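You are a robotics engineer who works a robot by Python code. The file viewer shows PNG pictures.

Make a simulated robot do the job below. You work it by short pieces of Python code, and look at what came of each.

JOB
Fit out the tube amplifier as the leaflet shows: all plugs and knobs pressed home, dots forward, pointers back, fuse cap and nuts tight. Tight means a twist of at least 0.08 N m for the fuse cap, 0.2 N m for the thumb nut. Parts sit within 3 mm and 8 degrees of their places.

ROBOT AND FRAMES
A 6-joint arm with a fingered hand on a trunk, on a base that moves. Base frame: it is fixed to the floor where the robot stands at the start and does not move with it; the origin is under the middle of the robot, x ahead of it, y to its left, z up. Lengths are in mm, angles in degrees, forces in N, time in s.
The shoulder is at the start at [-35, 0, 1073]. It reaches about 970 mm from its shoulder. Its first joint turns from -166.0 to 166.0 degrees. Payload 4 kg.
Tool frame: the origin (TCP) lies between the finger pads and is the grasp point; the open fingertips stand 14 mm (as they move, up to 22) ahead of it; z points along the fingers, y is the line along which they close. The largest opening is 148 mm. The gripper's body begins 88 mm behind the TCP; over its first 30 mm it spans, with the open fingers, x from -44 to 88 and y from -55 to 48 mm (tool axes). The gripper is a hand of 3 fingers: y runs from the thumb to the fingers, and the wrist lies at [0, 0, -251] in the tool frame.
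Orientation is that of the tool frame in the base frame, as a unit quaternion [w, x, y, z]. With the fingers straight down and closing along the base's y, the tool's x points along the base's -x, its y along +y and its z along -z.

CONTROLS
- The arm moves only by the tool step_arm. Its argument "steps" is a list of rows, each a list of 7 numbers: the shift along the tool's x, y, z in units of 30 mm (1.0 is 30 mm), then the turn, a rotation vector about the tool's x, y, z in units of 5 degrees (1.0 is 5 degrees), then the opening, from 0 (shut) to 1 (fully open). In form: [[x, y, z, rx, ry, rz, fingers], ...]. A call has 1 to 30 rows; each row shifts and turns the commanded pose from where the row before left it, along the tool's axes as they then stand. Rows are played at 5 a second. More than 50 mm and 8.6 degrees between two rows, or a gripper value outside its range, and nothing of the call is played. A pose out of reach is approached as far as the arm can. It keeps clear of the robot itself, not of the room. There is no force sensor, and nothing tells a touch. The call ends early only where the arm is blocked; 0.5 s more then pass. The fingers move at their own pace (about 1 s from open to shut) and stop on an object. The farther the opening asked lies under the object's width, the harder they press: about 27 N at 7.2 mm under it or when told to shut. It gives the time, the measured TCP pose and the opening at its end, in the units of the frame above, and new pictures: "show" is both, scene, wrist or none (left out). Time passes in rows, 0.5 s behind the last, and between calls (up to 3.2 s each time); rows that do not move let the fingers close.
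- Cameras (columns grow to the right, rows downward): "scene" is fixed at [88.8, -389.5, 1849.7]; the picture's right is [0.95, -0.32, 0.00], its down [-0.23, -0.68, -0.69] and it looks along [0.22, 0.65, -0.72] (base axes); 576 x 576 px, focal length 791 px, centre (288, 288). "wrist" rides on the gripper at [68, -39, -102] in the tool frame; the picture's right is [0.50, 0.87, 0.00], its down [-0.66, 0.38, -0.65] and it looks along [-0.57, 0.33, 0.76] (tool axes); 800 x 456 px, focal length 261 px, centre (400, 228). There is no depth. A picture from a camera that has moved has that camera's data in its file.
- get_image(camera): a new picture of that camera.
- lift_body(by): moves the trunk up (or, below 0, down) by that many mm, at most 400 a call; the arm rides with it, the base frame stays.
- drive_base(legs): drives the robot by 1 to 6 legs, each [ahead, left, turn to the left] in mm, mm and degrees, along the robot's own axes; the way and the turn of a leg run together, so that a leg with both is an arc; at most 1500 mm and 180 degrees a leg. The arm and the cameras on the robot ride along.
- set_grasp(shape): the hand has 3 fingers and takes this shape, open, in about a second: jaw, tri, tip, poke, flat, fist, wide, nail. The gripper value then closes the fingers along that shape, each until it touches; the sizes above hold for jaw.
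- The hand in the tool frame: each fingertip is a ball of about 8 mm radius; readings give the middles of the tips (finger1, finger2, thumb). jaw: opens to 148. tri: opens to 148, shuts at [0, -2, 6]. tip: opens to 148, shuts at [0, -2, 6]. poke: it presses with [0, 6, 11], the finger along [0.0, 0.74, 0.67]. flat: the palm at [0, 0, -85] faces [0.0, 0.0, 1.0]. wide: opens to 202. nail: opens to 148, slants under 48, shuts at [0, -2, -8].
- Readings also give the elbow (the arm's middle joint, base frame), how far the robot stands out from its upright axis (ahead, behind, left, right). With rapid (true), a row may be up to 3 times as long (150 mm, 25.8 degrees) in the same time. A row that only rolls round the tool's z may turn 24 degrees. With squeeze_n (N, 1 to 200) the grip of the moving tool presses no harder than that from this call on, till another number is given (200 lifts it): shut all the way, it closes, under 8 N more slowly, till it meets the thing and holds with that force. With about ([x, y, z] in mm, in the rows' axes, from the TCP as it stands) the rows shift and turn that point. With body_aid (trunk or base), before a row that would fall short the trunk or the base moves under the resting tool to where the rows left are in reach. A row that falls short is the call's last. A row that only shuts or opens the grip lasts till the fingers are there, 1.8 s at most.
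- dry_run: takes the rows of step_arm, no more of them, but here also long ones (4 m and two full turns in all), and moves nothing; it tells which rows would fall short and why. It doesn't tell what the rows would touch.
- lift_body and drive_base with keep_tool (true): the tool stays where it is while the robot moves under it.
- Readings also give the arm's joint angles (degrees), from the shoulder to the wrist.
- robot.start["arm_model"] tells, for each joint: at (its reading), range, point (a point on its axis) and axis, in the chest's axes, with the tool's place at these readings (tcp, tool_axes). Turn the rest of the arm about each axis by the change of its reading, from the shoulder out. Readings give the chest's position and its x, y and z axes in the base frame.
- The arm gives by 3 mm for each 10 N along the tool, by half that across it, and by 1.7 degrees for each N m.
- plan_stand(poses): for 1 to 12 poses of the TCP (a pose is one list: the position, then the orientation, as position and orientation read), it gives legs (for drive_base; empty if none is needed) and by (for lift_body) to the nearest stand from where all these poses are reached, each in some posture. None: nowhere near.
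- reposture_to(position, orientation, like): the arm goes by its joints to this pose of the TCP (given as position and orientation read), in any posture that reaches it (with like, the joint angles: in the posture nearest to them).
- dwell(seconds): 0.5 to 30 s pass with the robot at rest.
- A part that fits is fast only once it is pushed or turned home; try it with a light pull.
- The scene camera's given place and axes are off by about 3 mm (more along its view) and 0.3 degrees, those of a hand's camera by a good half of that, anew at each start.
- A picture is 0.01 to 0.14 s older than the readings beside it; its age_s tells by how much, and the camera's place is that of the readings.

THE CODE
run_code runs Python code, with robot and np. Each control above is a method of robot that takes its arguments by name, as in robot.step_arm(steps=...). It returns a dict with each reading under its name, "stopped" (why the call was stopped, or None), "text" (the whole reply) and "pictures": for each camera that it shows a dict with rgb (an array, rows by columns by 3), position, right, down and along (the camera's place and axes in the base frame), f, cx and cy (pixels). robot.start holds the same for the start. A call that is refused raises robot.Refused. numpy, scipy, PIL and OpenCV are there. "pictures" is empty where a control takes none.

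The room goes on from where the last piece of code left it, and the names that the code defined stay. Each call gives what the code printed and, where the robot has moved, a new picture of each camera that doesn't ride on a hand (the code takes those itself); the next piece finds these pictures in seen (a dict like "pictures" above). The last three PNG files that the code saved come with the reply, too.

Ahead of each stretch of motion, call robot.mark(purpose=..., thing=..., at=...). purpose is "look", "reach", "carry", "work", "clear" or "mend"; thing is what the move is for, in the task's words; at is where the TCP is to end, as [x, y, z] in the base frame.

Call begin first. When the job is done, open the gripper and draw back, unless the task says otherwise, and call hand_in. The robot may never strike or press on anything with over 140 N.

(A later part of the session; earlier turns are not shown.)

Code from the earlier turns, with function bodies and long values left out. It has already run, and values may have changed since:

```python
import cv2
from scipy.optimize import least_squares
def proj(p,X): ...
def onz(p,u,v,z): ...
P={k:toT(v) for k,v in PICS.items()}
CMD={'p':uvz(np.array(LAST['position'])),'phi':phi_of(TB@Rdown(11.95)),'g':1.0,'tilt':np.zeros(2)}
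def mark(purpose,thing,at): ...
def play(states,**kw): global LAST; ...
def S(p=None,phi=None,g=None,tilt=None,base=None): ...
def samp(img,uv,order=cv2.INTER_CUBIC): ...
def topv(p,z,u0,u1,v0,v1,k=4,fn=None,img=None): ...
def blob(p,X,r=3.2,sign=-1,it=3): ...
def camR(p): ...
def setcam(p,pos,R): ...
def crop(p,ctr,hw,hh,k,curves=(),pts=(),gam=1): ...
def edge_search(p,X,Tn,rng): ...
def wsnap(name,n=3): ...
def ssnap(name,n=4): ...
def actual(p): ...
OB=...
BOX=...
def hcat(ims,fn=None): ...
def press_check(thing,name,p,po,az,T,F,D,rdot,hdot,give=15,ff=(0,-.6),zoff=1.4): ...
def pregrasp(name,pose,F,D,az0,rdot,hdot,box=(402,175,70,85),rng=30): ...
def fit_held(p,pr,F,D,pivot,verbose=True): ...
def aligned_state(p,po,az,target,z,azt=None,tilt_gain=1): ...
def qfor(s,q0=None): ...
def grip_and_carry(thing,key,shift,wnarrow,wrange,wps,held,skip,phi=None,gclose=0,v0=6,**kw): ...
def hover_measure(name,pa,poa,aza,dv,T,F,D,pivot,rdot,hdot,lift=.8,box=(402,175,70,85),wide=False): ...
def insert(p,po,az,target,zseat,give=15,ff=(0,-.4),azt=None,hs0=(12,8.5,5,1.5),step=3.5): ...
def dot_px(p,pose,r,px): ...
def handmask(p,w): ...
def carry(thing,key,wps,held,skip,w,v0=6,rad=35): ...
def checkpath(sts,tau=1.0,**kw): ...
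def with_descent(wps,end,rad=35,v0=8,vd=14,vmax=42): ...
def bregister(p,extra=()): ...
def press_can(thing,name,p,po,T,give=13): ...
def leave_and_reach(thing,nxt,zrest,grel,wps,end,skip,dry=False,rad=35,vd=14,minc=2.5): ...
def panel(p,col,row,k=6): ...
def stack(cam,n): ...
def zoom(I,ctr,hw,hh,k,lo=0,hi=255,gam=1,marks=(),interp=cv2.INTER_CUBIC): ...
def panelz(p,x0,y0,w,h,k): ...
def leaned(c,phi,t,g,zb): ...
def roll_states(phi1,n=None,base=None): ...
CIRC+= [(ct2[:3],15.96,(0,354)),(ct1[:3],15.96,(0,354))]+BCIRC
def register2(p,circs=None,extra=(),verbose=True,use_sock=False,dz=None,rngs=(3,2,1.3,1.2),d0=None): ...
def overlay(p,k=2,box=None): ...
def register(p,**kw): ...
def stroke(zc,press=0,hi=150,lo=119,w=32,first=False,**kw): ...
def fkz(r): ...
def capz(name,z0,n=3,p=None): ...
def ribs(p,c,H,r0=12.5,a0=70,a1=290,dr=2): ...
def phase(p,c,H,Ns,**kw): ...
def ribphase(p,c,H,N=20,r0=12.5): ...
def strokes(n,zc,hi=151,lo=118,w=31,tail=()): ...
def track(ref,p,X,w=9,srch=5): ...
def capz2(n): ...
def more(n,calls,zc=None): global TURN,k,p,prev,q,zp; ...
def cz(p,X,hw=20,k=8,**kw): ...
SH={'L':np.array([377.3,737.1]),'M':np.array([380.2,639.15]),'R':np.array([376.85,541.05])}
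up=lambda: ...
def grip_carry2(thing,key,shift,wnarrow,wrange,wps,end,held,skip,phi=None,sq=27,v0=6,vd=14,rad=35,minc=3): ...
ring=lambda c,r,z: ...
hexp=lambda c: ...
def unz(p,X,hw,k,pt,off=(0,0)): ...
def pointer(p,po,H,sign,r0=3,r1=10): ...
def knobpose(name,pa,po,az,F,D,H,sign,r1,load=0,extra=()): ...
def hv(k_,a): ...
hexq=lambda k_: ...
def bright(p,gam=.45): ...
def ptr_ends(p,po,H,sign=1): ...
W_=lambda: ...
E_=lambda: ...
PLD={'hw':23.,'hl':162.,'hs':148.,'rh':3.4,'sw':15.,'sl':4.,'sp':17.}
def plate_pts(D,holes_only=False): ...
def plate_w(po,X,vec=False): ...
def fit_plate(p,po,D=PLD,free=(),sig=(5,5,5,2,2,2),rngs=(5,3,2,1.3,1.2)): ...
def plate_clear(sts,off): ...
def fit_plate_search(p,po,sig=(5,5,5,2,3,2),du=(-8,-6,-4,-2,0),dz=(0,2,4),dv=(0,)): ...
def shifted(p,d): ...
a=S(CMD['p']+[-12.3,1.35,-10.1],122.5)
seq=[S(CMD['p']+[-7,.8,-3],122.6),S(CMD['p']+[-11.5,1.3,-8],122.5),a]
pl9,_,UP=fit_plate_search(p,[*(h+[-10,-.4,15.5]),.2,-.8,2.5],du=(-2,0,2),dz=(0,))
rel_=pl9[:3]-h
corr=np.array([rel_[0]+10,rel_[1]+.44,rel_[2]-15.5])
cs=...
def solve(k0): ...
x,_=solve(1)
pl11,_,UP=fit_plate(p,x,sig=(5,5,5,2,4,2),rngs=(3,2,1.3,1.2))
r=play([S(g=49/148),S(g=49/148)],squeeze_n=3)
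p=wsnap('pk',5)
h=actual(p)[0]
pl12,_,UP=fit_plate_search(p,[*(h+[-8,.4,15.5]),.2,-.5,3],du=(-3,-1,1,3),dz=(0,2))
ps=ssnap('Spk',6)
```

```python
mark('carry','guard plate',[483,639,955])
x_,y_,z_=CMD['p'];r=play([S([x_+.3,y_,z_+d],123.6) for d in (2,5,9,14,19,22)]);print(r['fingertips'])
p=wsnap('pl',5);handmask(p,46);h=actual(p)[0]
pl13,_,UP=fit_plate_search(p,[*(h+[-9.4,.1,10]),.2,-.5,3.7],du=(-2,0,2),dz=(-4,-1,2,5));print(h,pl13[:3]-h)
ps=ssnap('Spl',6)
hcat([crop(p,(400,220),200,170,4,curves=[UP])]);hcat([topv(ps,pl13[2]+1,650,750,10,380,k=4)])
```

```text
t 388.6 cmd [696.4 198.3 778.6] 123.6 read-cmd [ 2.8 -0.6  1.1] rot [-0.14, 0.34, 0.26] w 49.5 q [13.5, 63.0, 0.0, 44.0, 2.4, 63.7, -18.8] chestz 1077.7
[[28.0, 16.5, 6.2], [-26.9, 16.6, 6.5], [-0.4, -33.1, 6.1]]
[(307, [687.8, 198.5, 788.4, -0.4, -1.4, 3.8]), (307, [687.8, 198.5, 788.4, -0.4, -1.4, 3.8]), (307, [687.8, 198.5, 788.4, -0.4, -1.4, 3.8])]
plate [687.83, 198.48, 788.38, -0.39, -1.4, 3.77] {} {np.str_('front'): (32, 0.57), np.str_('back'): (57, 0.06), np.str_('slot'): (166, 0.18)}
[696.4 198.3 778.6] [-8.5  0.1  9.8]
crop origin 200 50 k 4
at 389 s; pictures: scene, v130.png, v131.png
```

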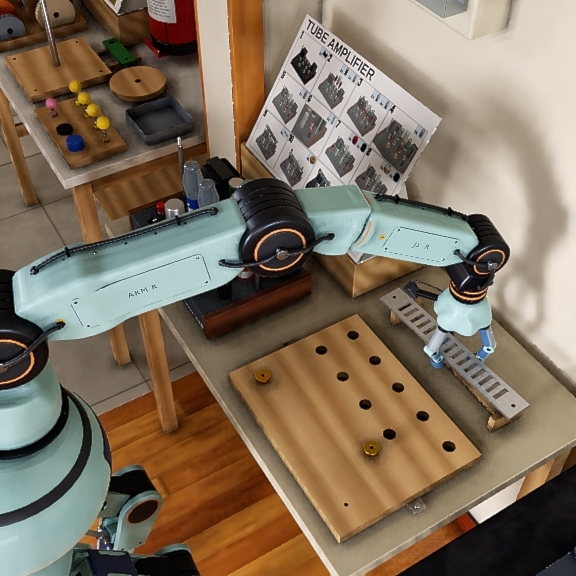

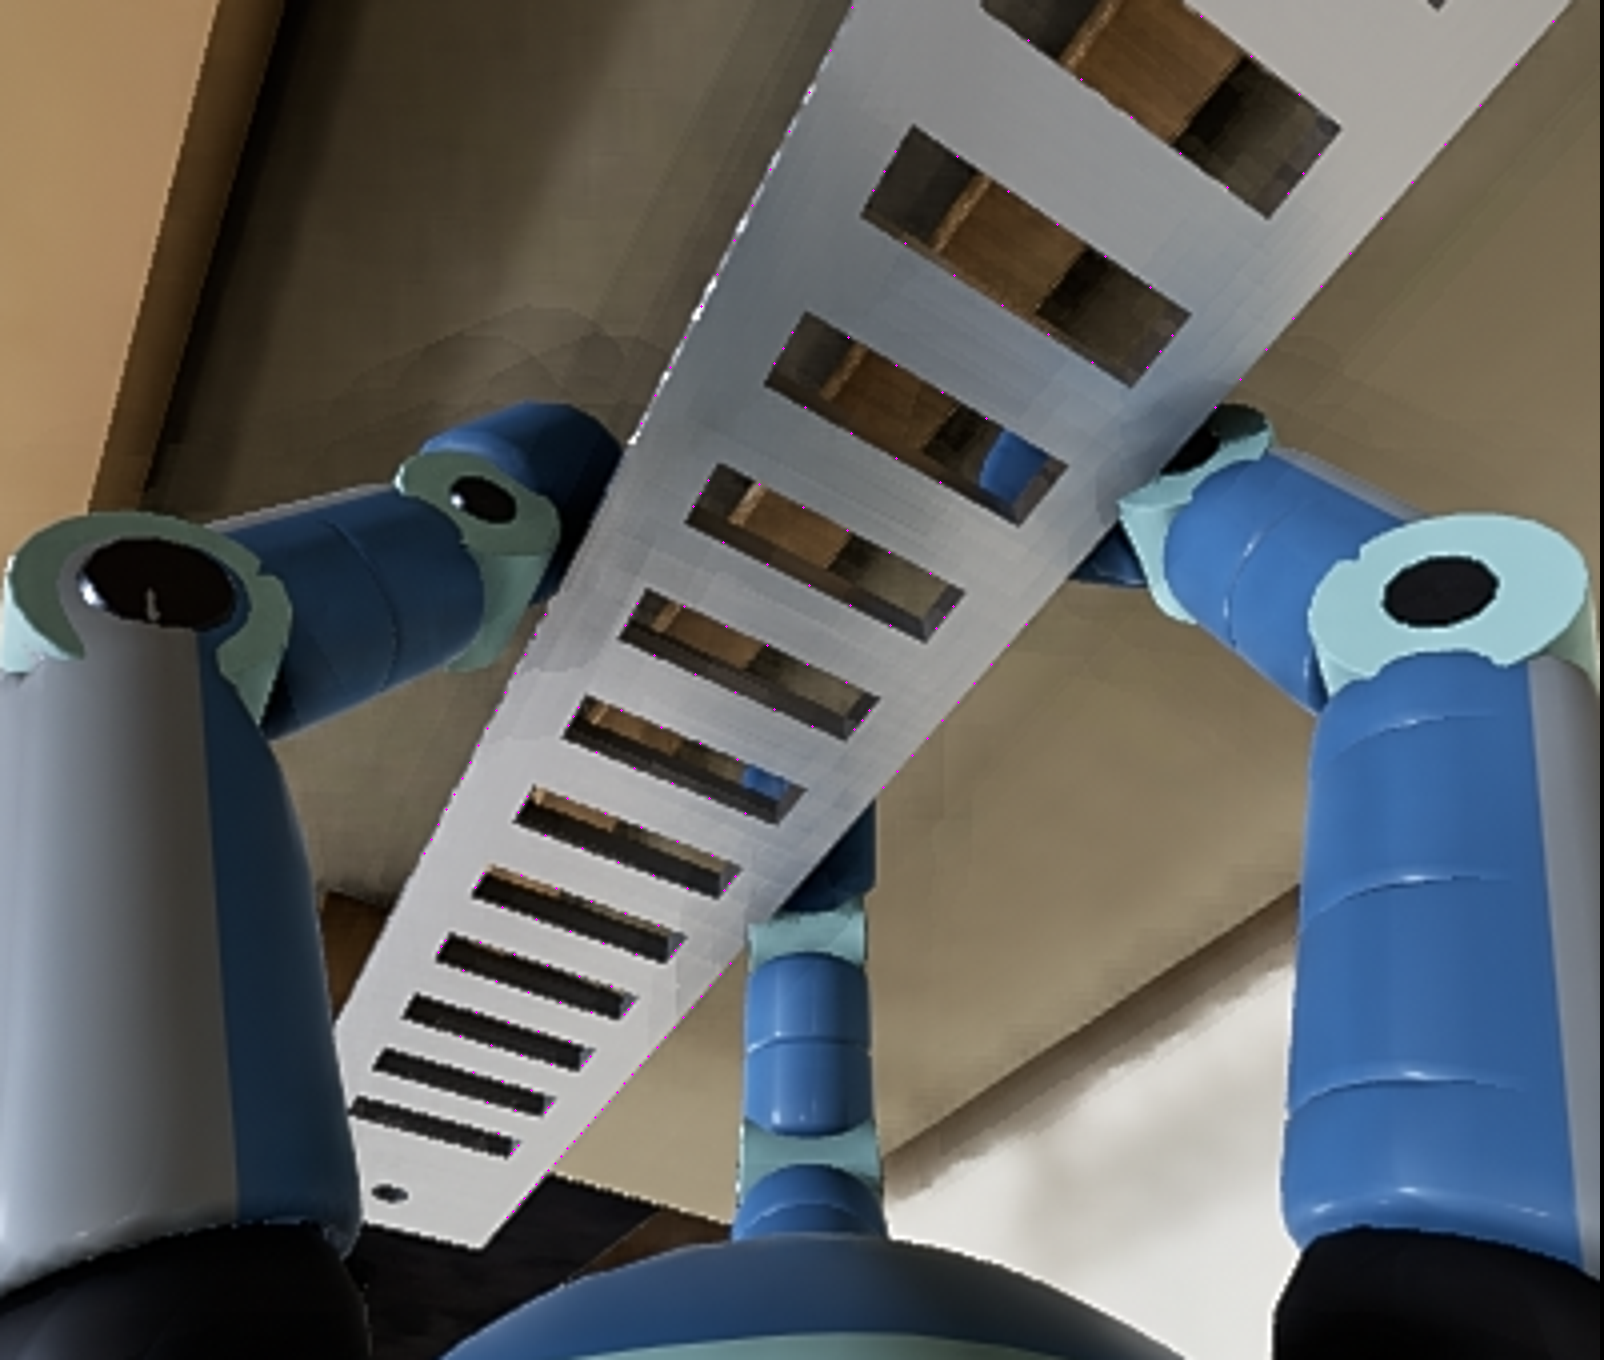

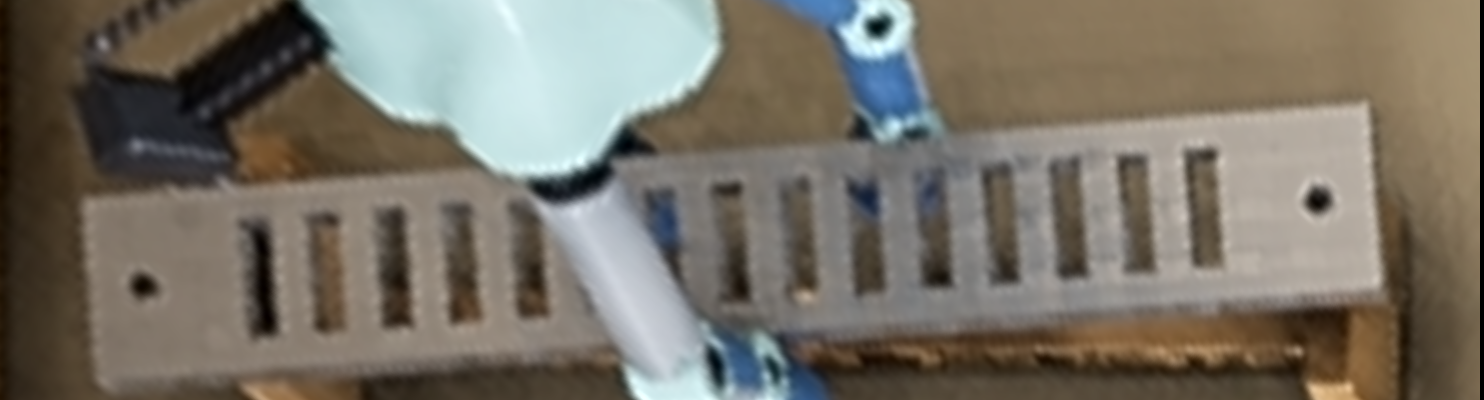

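```python
hov=np.array([481.0,639.3,953.5]);TL=[.45,1.0]
st_=with_descent([S([694,198,835]),S([560,255,972],121,tilt=TL),S([483,440,982],119.5,tilt=TL),S([*hov[:2],982],119.5,tilt=TL)],S(hov,119.5,tilt=TL),rad=60,v0=7,vd=9,vmax=32)
BOX.pop('plate',None);OB['postL']=('post',473.6,786.9,794);OB['postR']=('post',472.9,490.8,794)
c1=plate_clear(st_,np.array([-8.5,0,9.8]));c2=checkpath(st_)
print([np.round(s['p']).tolist() for s in st_])
if min(c1,c2)>6:
    mark('carry','guard plate',hov);r=play(st_);print(r['fingertips'])
    p=wsnap('pm',5);handmask(p,46);h=actual(p)[0]
    pl14,_,UP=fit_plate_search(p,[*(h+[-8.5,.6,9.8]),0,-.4,-.3],du=(0,),dz=(-2,0));print(h,pl14[:3]-h)
    ps=ssnap('Spm',8)
    hcat([crop(p,(400,228),400,228,2,curves=[UP])]);hcat([crop(ps,(215,200),110,110,6)])
```

```text
[('postL', (10.8, [481.0, 639.0, 954.0])), ('postR', (10.8, [481.0, 639.0, 954.0])), ('r1', (40.7, [481.0, 639.0, 954.0])), ('r2', (40.7, [481.0, 639.0, 954.0]))]
rows 26 clear [('r1', (26.1, [481.0, 639.0, 954.0])), ('b2', (26.5, [481.0, 639.0, 954.0])), ('postR', (26.7, [484.0, 491.0, 982.0]))]
[[696.0, 198.0, 792.0], [693.0, 199.0, 818.0], [680.0, 204.0, 845.0], [661.0, 212.0, 869.0], [640.0, 221.0, 890.0], [619.0, 230.0, 911.0], [599.0, 239.0, 933.0], [578.0, 251.0, 952.0], [559.0, 271.0, 966.0], [543.0, 297.0, 974.0], [531.0, 325.0, 976.0], [519.0, 354.0, 977.0], [507.0, 382.0, 979.0], [496.0, 411.0, 980.0], [489.0, 441.0, 981.0], [484.0, 472.0, 982.0], [482.0, 503.0, 982.0], [482.0, 534.0, 982.0], [482.0, 565.0, 982.0], [481.0, 596.0, 982.0], [481.0, 624.0, 982.0], [481.0, 639.0, 982.0], [481.0, 639.0, 974.0], [481.0, 639.0, 966.0], [481.0, 639.0, 958.0], [481.0, 639.0, 954.0]]
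t 394.3 cmd [481.  639.3 953.5] 119.5 read-cmd [ 1.5 -0.8  0.3] rot [0.0, 0.09, 0.53] w 48.0 q [-32.5, 23.5, 0.0, 93.0, -5.0, 56.0, 34.5] chestz 1077.7
[[29.5, 15.8, 7.1], [-26.9, 16.6, 6.5], [-0.4, -33.1, 6.1]]
[(287, [472.8, 640.1, 963.0, -0.2, -0.0, -0.2]), (283, [472.8, 640.1, 963.0, -0.2, -0.0, -0.2])]
plate [472.85, 640.09, 963.0, -0.22, 0.01, -0.18] {} {np.str_('front'): (21, 0.35), np.str_('back'): (55, 0.05), np.str_('slot'): (158, 0.13)}
[481.  639.3 953.5] [-8.1  0.8  9.5]
crop origin 0 0 k 2
crop origin 105 90 k 6
at 394 s; pictures: scene, v132.png, v133.png
```

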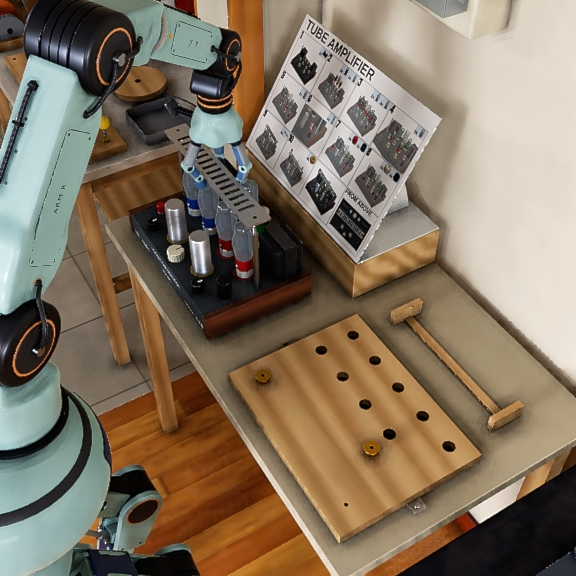

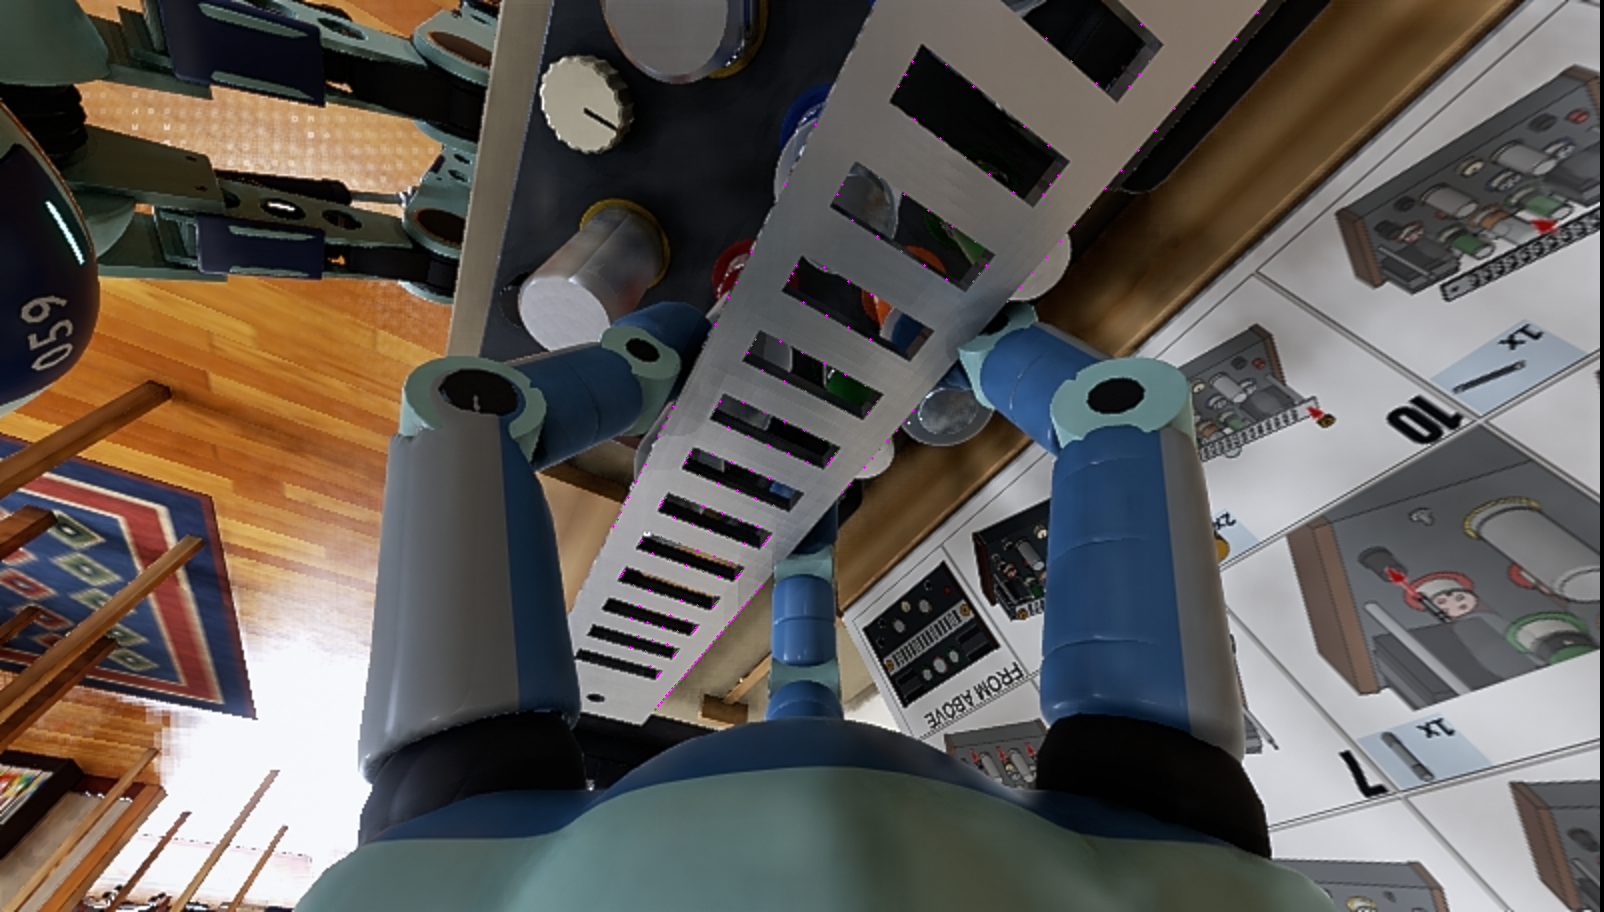

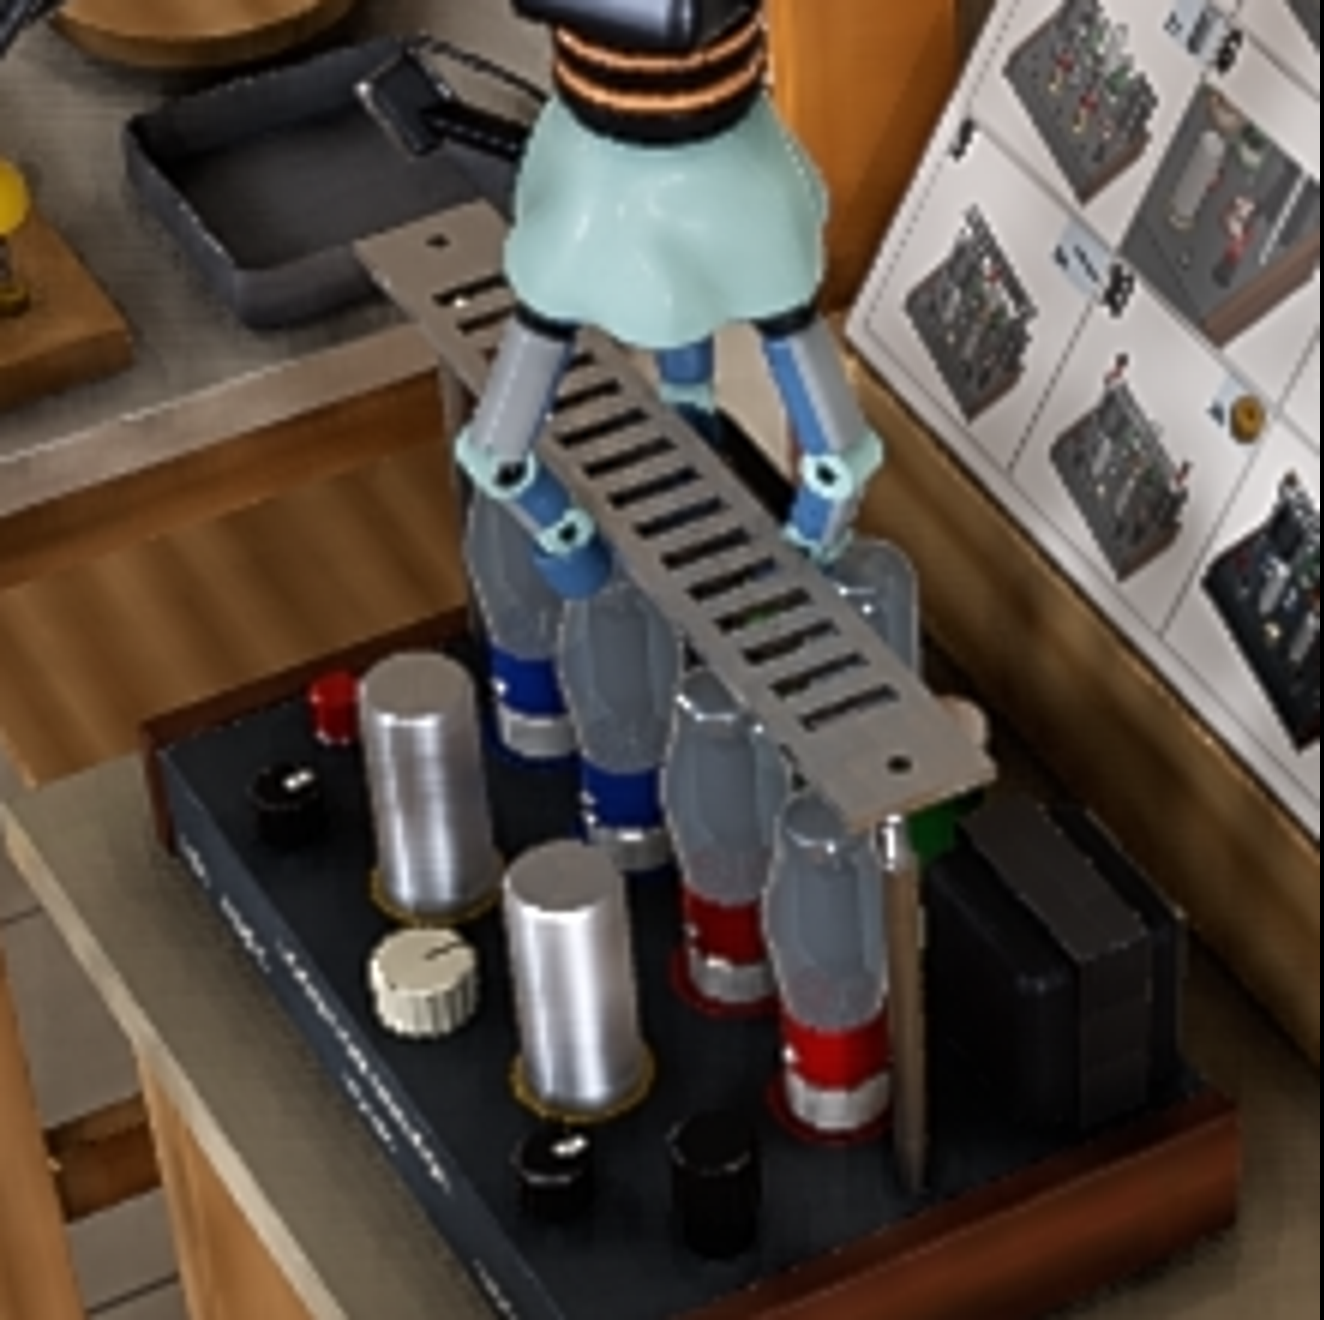

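```python
ST={'L':np.array([473.6,786.9]),'R':np.array([472.9,490.8])}
sn=[n for n,pp in P.items() if pp['rgb'].shape[1]==576];ps=P['Spm']
for n in sn: setcam(P[n],ps['position'],camR(ps))
rows=[]
for k_ in 'LR':
    ims=[cz(P[n],[*ST[k_],935],14,4) for n in sn]
    for im,n in zip(ims,sn): cv2.putText(im,n,(2,12),0,.4,(255,255,0),1)
    while len(ims)%13: ims.append(0*ims[0])
    rows+= [np.hstack(ims[i:i+13]) for i in range(0,len(ims),13)]
hcat([np.vstack(rows)])
p=P['pm']
C3=[(np.r_[SH['M'],814.0],15.5,(0,354))]+CIRC[:2]+[(CIRC[3][0],15.96,(0,354)),(CIRC[4][0],15.96,(0,354))]
handmask(p,46);register2(p,C3,d0=np.array([.8,-.4,.5,0,0,.2]),rngs=(4,3,2,1.3,1.2));print(actual(p)[0])
hcat([crop(p,(320,100),110,100,6,curves=[p['used']])])
```

```text
reg2 [50, 11, 21, 15, 26] 0 d [1.09, -0.6, 0.19, 0.07, -0.08, 0.17] med 0.19
[482.1 638.7 953.7]
crop origin 210 0 k 6
at 394 s; pictures: v134.png, v135.png
```

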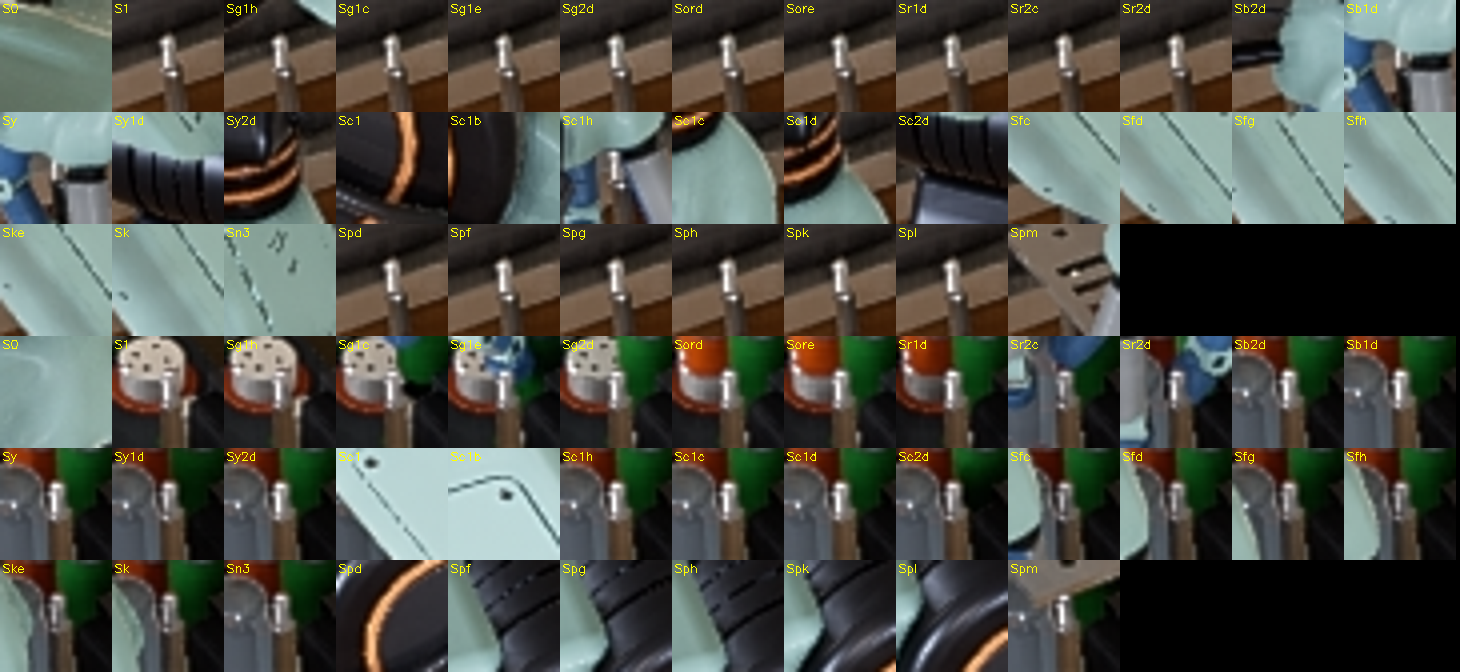

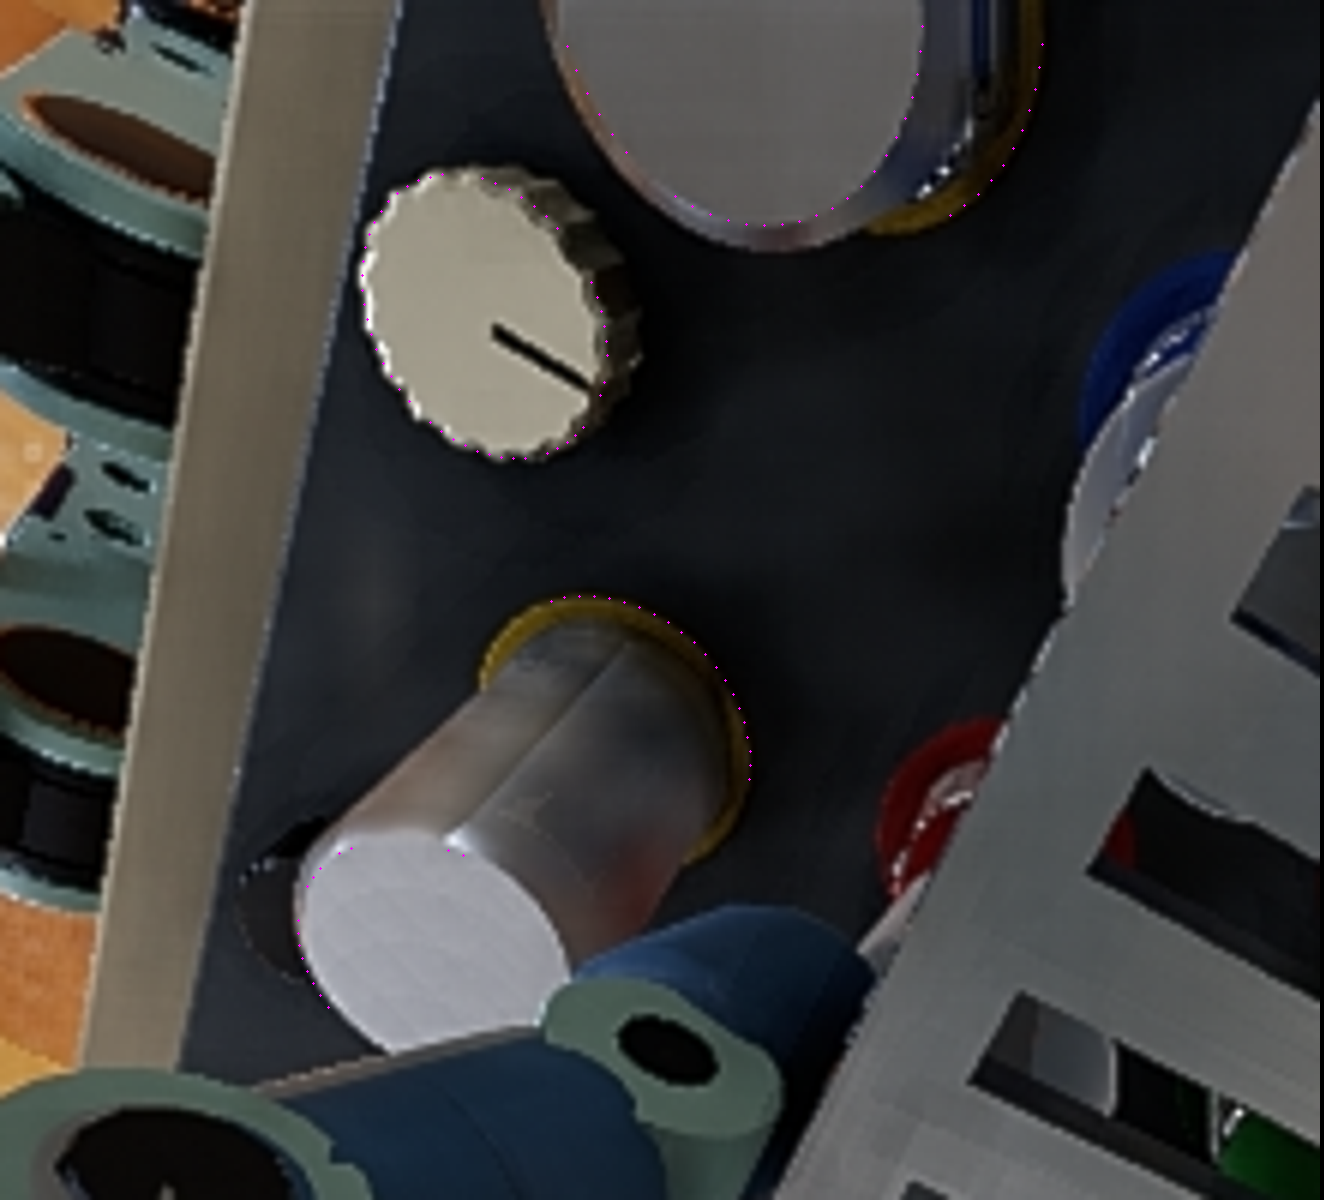

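```python
plm,_,UP=fit_plate(p,pl14+np.r_[p['d'][:3],0,0,.17],rngs=(3,2,1.3,1.2))
HL=lambda pl:plate_w(pl,np.array([[0,148.,0],[0,-148.,0]]))
print('holes (wrist)',np.round(HL(plm),2).tolist())
# deck front edge direction in the same picture
vs=np.linspace(530,690,60);X=np.stack([0*vs+358.5,vs,0*vs+794.5],-1);q,n,ok=edge_search(p,X,np.tile([0,1.,0],(60,1)),5);W=np.array([onz(p,*a,794.5) for a in q[ok]]);c=np.polyfit(W[:,1]-639,W[:,0],1);print('deck edge yaw',np.degrees(-c[0]),'u',c[1],ok.sum(),np.std(W[:,0]-np.polyval(c,W[:,1]-639)))
def avgpic(names):
    b={k:v for k,v in P[names[0]].items() if k!='_f'};b['rgb']=np.mean([P[n]['rgb'].astype(float) for n in names],0).round().astype(np.uint8);return b
SL=avgpic(['Spd','Spf','Spg','Sph','Spk','Spl']);SR=avgpic(['Sy1d','Sy2d','Sc1h','Sc1c','Sc1d','Sc2d','Sn3'])
ims=[]
for k_,sp,H_ in (('L',SL,HL(plm)[0]),('R',SR,HL(plm)[1])):
    px,c_,bg=blob(ps,H_,r=6.5);print(k_,'hole in scene',np.round(px,2),np.round(onz(ps,*px,H_[2]),2))
    for im_ in (sp,ps): ims.append(cz(im_,[*ST[k_],935],24,8,curves=[np.array([[*ST[k_],z] for z in (880,890,900,910,920,930,946.8,963)])]))
hcat(ims)
```

```text
plate [473.92, 639.45, 963.18, -0.15, -0.09, -0.01] {} {np.str_('front'): (21, 0.34), np.str_('back'): (55, 0.05), np.str_('slot'): (158, 0.16)}
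holes (wrist) [[473.94, 787.45, 962.8], [473.9, 491.45, 963.55]]
deck edge yaw -0.48156790976720193 u 357.38899977422176 49 1.3334876037576635
L hole in scene [178.  130.3] [474.  788.8 962.8]
R hole in scene [254.9 217.5] [475.2 492.7 963.5]
at 394 s; pictures: v136.png
```

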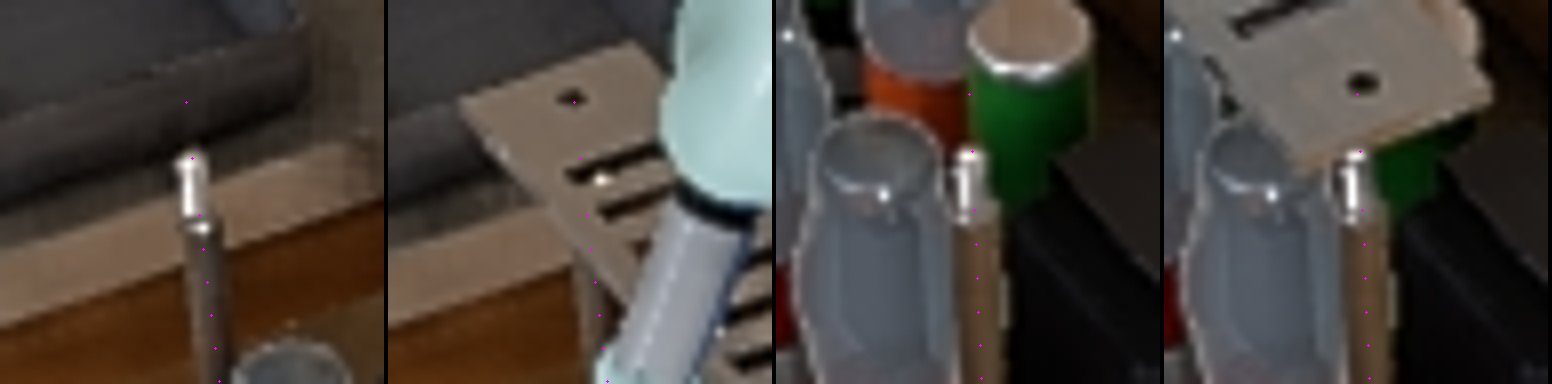

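```python
def post_line(sp,c,zs):
    cam=sp['position'];d=np.r_[c-cam[:2],0];d/=np.linalg.norm(d);e=np.array([d[1],-d[0],0]);s=np.arange(-11,11.01,.1)
    I=samp(sp['rgb'].astype(np.float32),proj(sp,np.r_[c,0]+e*s[None,:,None]+np.array([0,0,1.])*np.array(zs)[:,None,None])).mean(0)
    G_=np.linalg.norm(I[6:]-I[:-6],axis=1);s2=s[3:-3];o=[]
    for lo,hi in((-7.5,-3.2),(3.2,7.5)):
        m=(s2>lo)&(s2<hi);o.append(round(float(s2[m][G_[m].argmax()]),1))
    return o,e
def scene_offsets(ps,pl):
    out={}
    for k_,H_ in zip('LR',HL(pl)):
        px,_,_=blob(ps,H_,r=6.5);W=onz(ps,*px,H_[2]);cam=ps['position'];d=np.r_[ST[k_]-cam[:2],0];d/=np.linalg.norm(d);e=np.array([d[1],-d[0],0]);out[k_]=(round(float((W[:2]-ST[k_])@e[:2]),2),round(float((W[:2]-ST[k_])@d[:2]),2))
    return out
for k_,sps in (('L',[SL,P['S1'],P['Sg2d']]),('R',[SR,P['Sg2d'],P['Sord']])):
    for sp in sps: print(k_,[post_line(sp,ST[k_],np.arange(z,z+12,.5))[0] for z in (914,902,890,878,860,840)])
print(scene_offsets(ps,plm),post_line(SL,ST['L'],[900])[1],post_line(SR,ST['R'],[900])[1])
# whole-plate fit in the scene picture, with the hand masked by distance from the middle
ps['mask']=np.zeros((576,800),bool);cv2.fillPoly(ps['mask'].view(np.uint8),[np.array([[186,120],[255,120],[258,190],[232,187],[225,165],[203,158],[208,195],[178,175]],np.int32)],1)
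pls,_,US=fit_plate(ps,plm+[.5,1,0,0,0,.15],sig=(5,5,.01,.01,.01,2),rngs=(2,1.3,1.2));print(np.round(HL(pls),2).tolist())
hcat([crop(ps,(218,178),62,62,9,curves=[US])])
```

```text
L [[-4.2, 5.1], [-5.3, 5.3], [-5.3, 4.7], [-5.2, 3.3], [-3.2, 3.9], [-3.2, 7.5]]
L [[-4.2, 5.1], [-5.3, 5.5], [-5.3, 5.2], [-5.2, 5.4], [-5.4, 5.2], [-3.2, 4.7]]
L [[-4.2, 5.1], [-5.3, 5.3], [-5.3, 3.3], [-5.2, 5.4], [-5.6, 5.2], [-3.3, 4.5]]
R [[-5.2, 5.4], [-5.6, 6.7], [-4.9, 6.6], [-4.6, 5.0], [-5.1, 5.1], [-6.0, 5.0]]
R [[-5.2, 5.4], [-5.5, 6.8], [-5.3, 6.4], [-5.3, 5.3], [-5.3, 5.1], [-6.6, 5.0]]
R [[-5.2, 5.4], [-5.5, 6.8], [-5.3, 6.4], [-5.3, 5.3], [-5.3, 5.1], [-6.6, 5.0]]
{'L': (-0.35, 1.92), 'R': (1.19, 2.76)} [ 0.9 -0.4  0. ] [ 0.9 -0.5  0. ]
plate [474.48, 640.62, 963.18, -0.15, -0.09, 0.32] {} {np.str_('end'): (23, 0.08), np.str_('front'): (28, 0.49), np.str_('back'): (25, 0.19), np.str_('slot'): (138, 0.28), np.str_('hole'): (48, 0.31)}
[[473.65, 788.62, 962.8], [475.3, 492.62, 963.55]]
crop origin 156 116 k 9
at 394 s; pictures: v137.png
```

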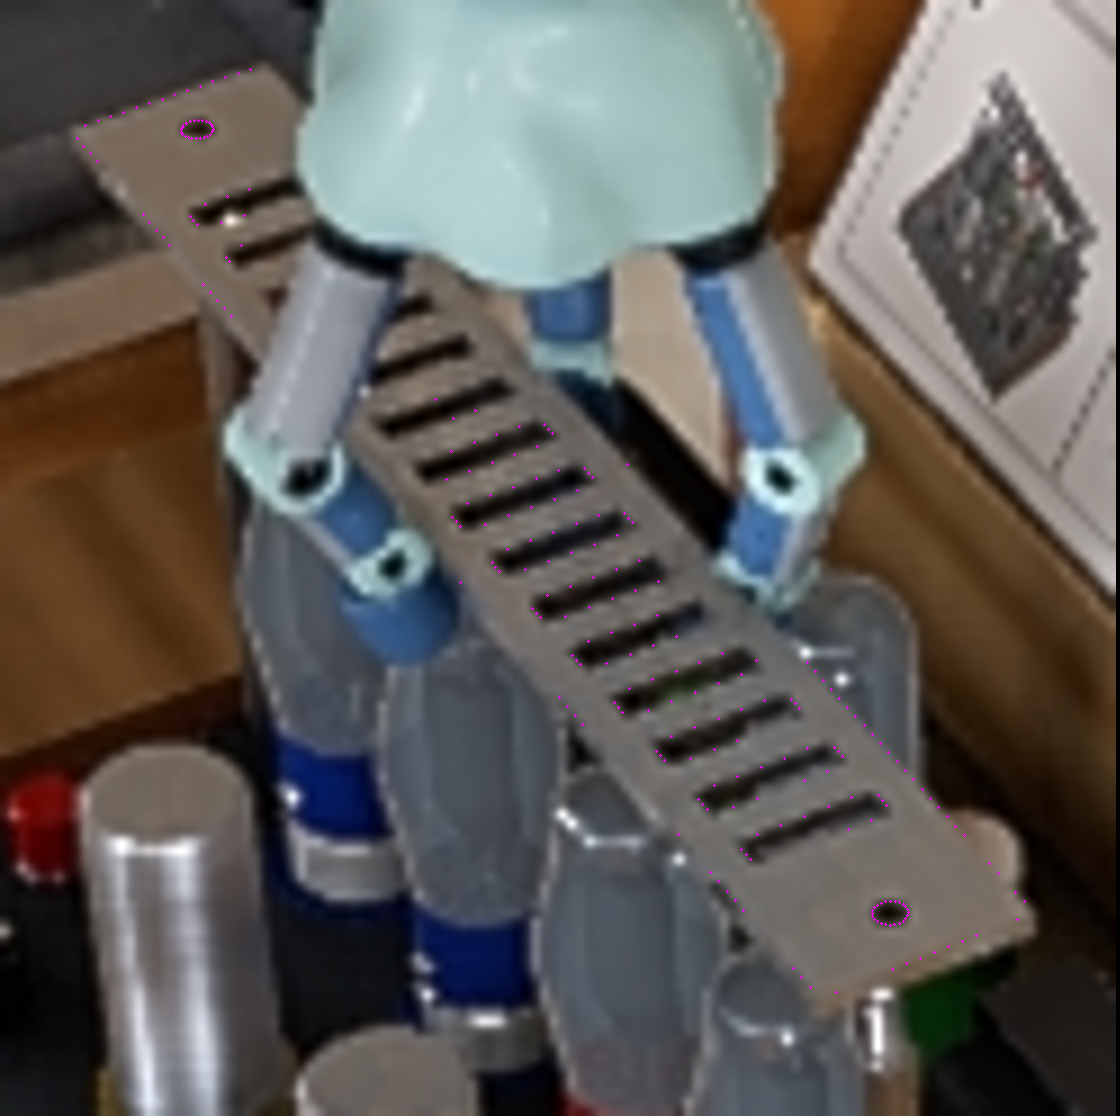

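```python
b=S(CMD['p']+[-.7,-.7,-9],119.22,tilt=[.55,1.05])
mark('carry','guard plate',[b['p'][0],b['p'][1],921]);r=play([S(b['p']+[0,0,4],base=b),b])
def plate_look(name,pl0):
    p=wsnap(name,5);handmask(p,46);register2(p,C3,d0=np.array([1,-.5,.3,0,0,.2]),rngs=(4,3,2,1.3,1.2))
    h=actual(p)[0];pl,_,_=fit_plate(p,np.r_[h+pl0[:3],pl0[3:]],rngs=(5,3,2,1.3,1.2));print('in hand',np.round(pl[:3]-h,2),'holes - studs (wrist)',np.round(HL(pl)-[[*ST['L'],0],[*ST['R'],0]],2).tolist())
    ps=ssnap('S'+name,8);print('scene (across, along)',scene_offsets(ps,pl));return p,ps,pl
p,ps,pln=plate_look('pn',np.r_[-8.15,.8,9.5,0,0,-.25])
hcat([cz(ps,[*ST[k_],942],24,10) for k_ in 'LR'])
```

```text
t 395.2 cmd [480.3 638.6 944.5] 119.2 read-cmd [ 2.1 -0.7 -0.1] rot [-0.01, 0.11, 0.23] w 49.4 q [-32.4, 24.1, 0.0, 93.8, -5.1, 54.7, 35.0] chestz 1077.7
reg2 [49, 11, 21, 10, 26] 0 d [1.16, -0.54, -0.09, 0.04, -0.09, 0.03] med 0.16
plate [473.67, 638.63, 954.44, 0.02, -0.2, -0.25] {} {np.str_('front'): (24, 0.39), np.str_('back'): (52, 0.07), np.str_('slot'): (158, 0.14)}
in hand [-7.8  0.6 10. ] holes - studs (wrist) [[0.72, -0.27, 954.49], [0.12, -0.17, 954.38]]
scene (across, along) {'L': (-0.05, 1.08), 'R': (-0.25, 2.06)}
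at 395 s; pictures: scene, v138.png
```

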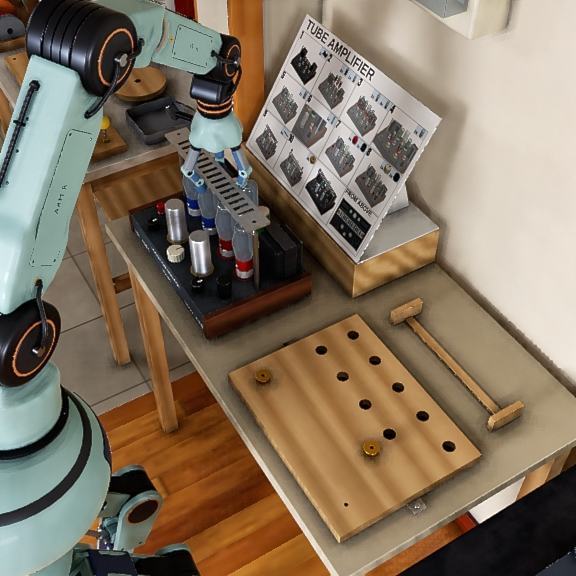

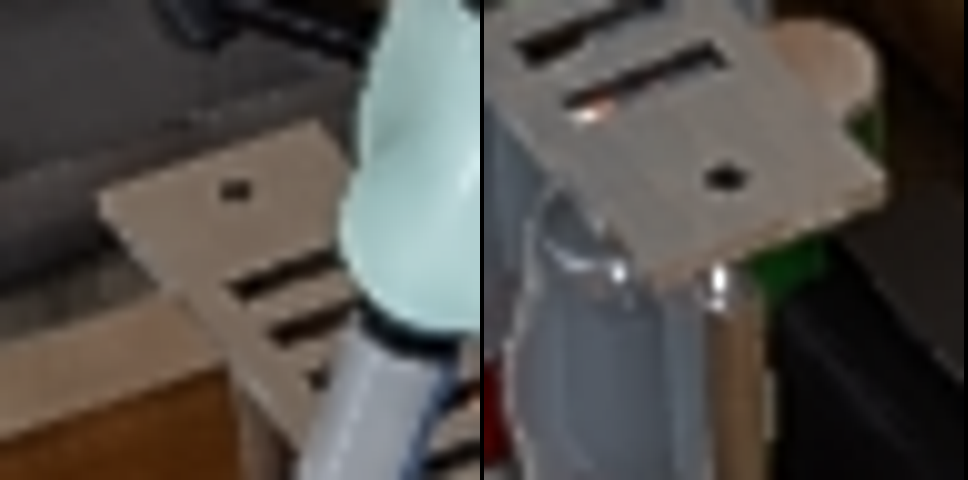

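```python
x_,y_,z_=CMD['p'];r=play([S([x_-.2,y_-.2,z_-d]) for d in (2,4,6,8.5,11)])
p,ps,plo=plate_look('po',np.r_[-7.8,.6,10.,0,0,-.25])
hcat([cz(ps,[*ST[k_],942],24,10) for k_ in 'LR']+[cz(p,[*ST['R'],942],24,10)])
```

```text
t 396.6 cmd [480.1 638.4 933.5] 119.2 read-cmd [ 0.7 -1.6 -0.6] rot [-0.01, 0.11, 0.23] w 48.9 q [-32.3, 24.9, 0.0, 94.5, -5.2, 53.2, 35.0] chestz 1077.7
reg2 [55, 11, 21, 9, 26] 0 d [0.91, -0.51, -0.24, 0.0, -0.04, 0.07] med 0.17
plate [472.85, 638.6, 942.97, 0.03, -0.69, -0.43] {} {np.str_('front'): (26, 0.41), np.str_('back'): (55, 0.07), np.str_('slot'): (158, 0.16)}
in hand [-8.2  0.7  9.7] holes - studs (wrist) [[0.36, -0.31, 943.06], [-1.16, -0.2, 942.88]]
scene (across, along) {'L': (1.55, 0.05), 'R': (-2.83, -0.01)}
at 397 s; pictures: scene, v139.png
```

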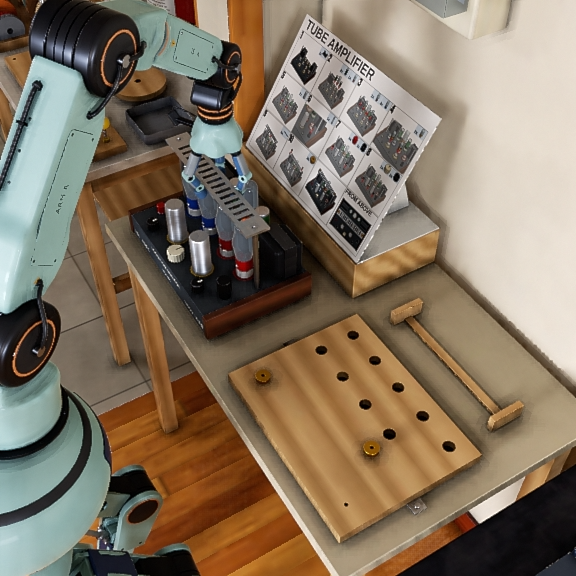

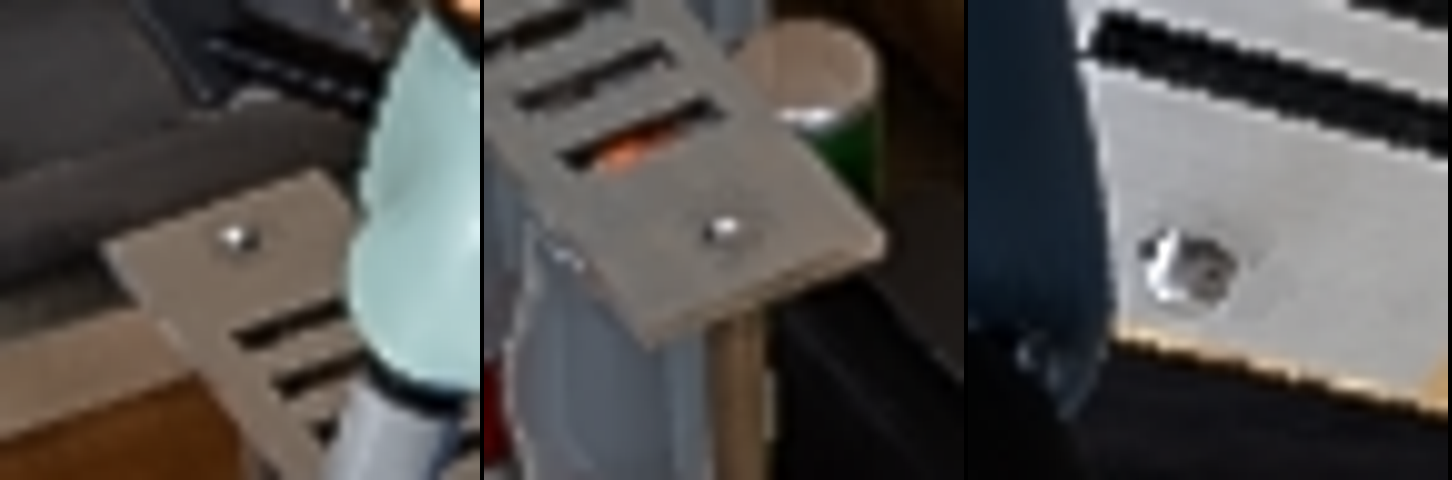

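```python
x_,y_,z_=CMD['p'];seq=[S([x_+.3,y_+.1,z_-d],119.3) for d in (3.5,7,9.8)]
print(checkpath(seq+[S(g=88/148,base=seq[-1])],skip=['postL','postR']))
r=play(seq)
p,ps,plp=plate_look('pp',np.r_[-8.2,.7,11.,0,0,-.25])
hcat([cz(ps,[*ST[k_],942],24,10) for k_ in 'LR']+[cz(p,[*ST['R'],942],24,10)])
```

```text
rows 4 clear [('r1', (3.3, [480.0, 638.0, 924.0])), ('b2', (4.1, [480.0, 638.0, 924.0]))]
3.3
t 397.7 cmd [480.4 638.5 923.7] 119.3 read-cmd [-0.1 -0.5  0.7] rot [-0.01, 0.11, 0.15] w 49.9 q [-32.2, 25.7, 0.0, 94.9, -5.3, 51.9, 35.1] chestz 1077.7
reg2 [51, 11, 21, 9, 27] 0 d [0.69, -0.44, -0.21, 0.03, -0.06, -0.02] med 0.19
plate [473.16, 638.89, 934.73, 0.09, -0.28, -0.29] {} {np.str_('front'): (22, 0.21), np.str_('back'): (55, 0.06), np.str_('slot'): (160, 0.18)}
in hand [-7.9  0.8 11.2] holes - studs (wrist) [[0.31, -0.01, 934.96], [-0.49, 0.09, 934.5]]
scene (across, along) {'L': (3.24, 0.9), 'R': (0.98, 1.33)}
at 398 s; pictures: scene, v140.png
```

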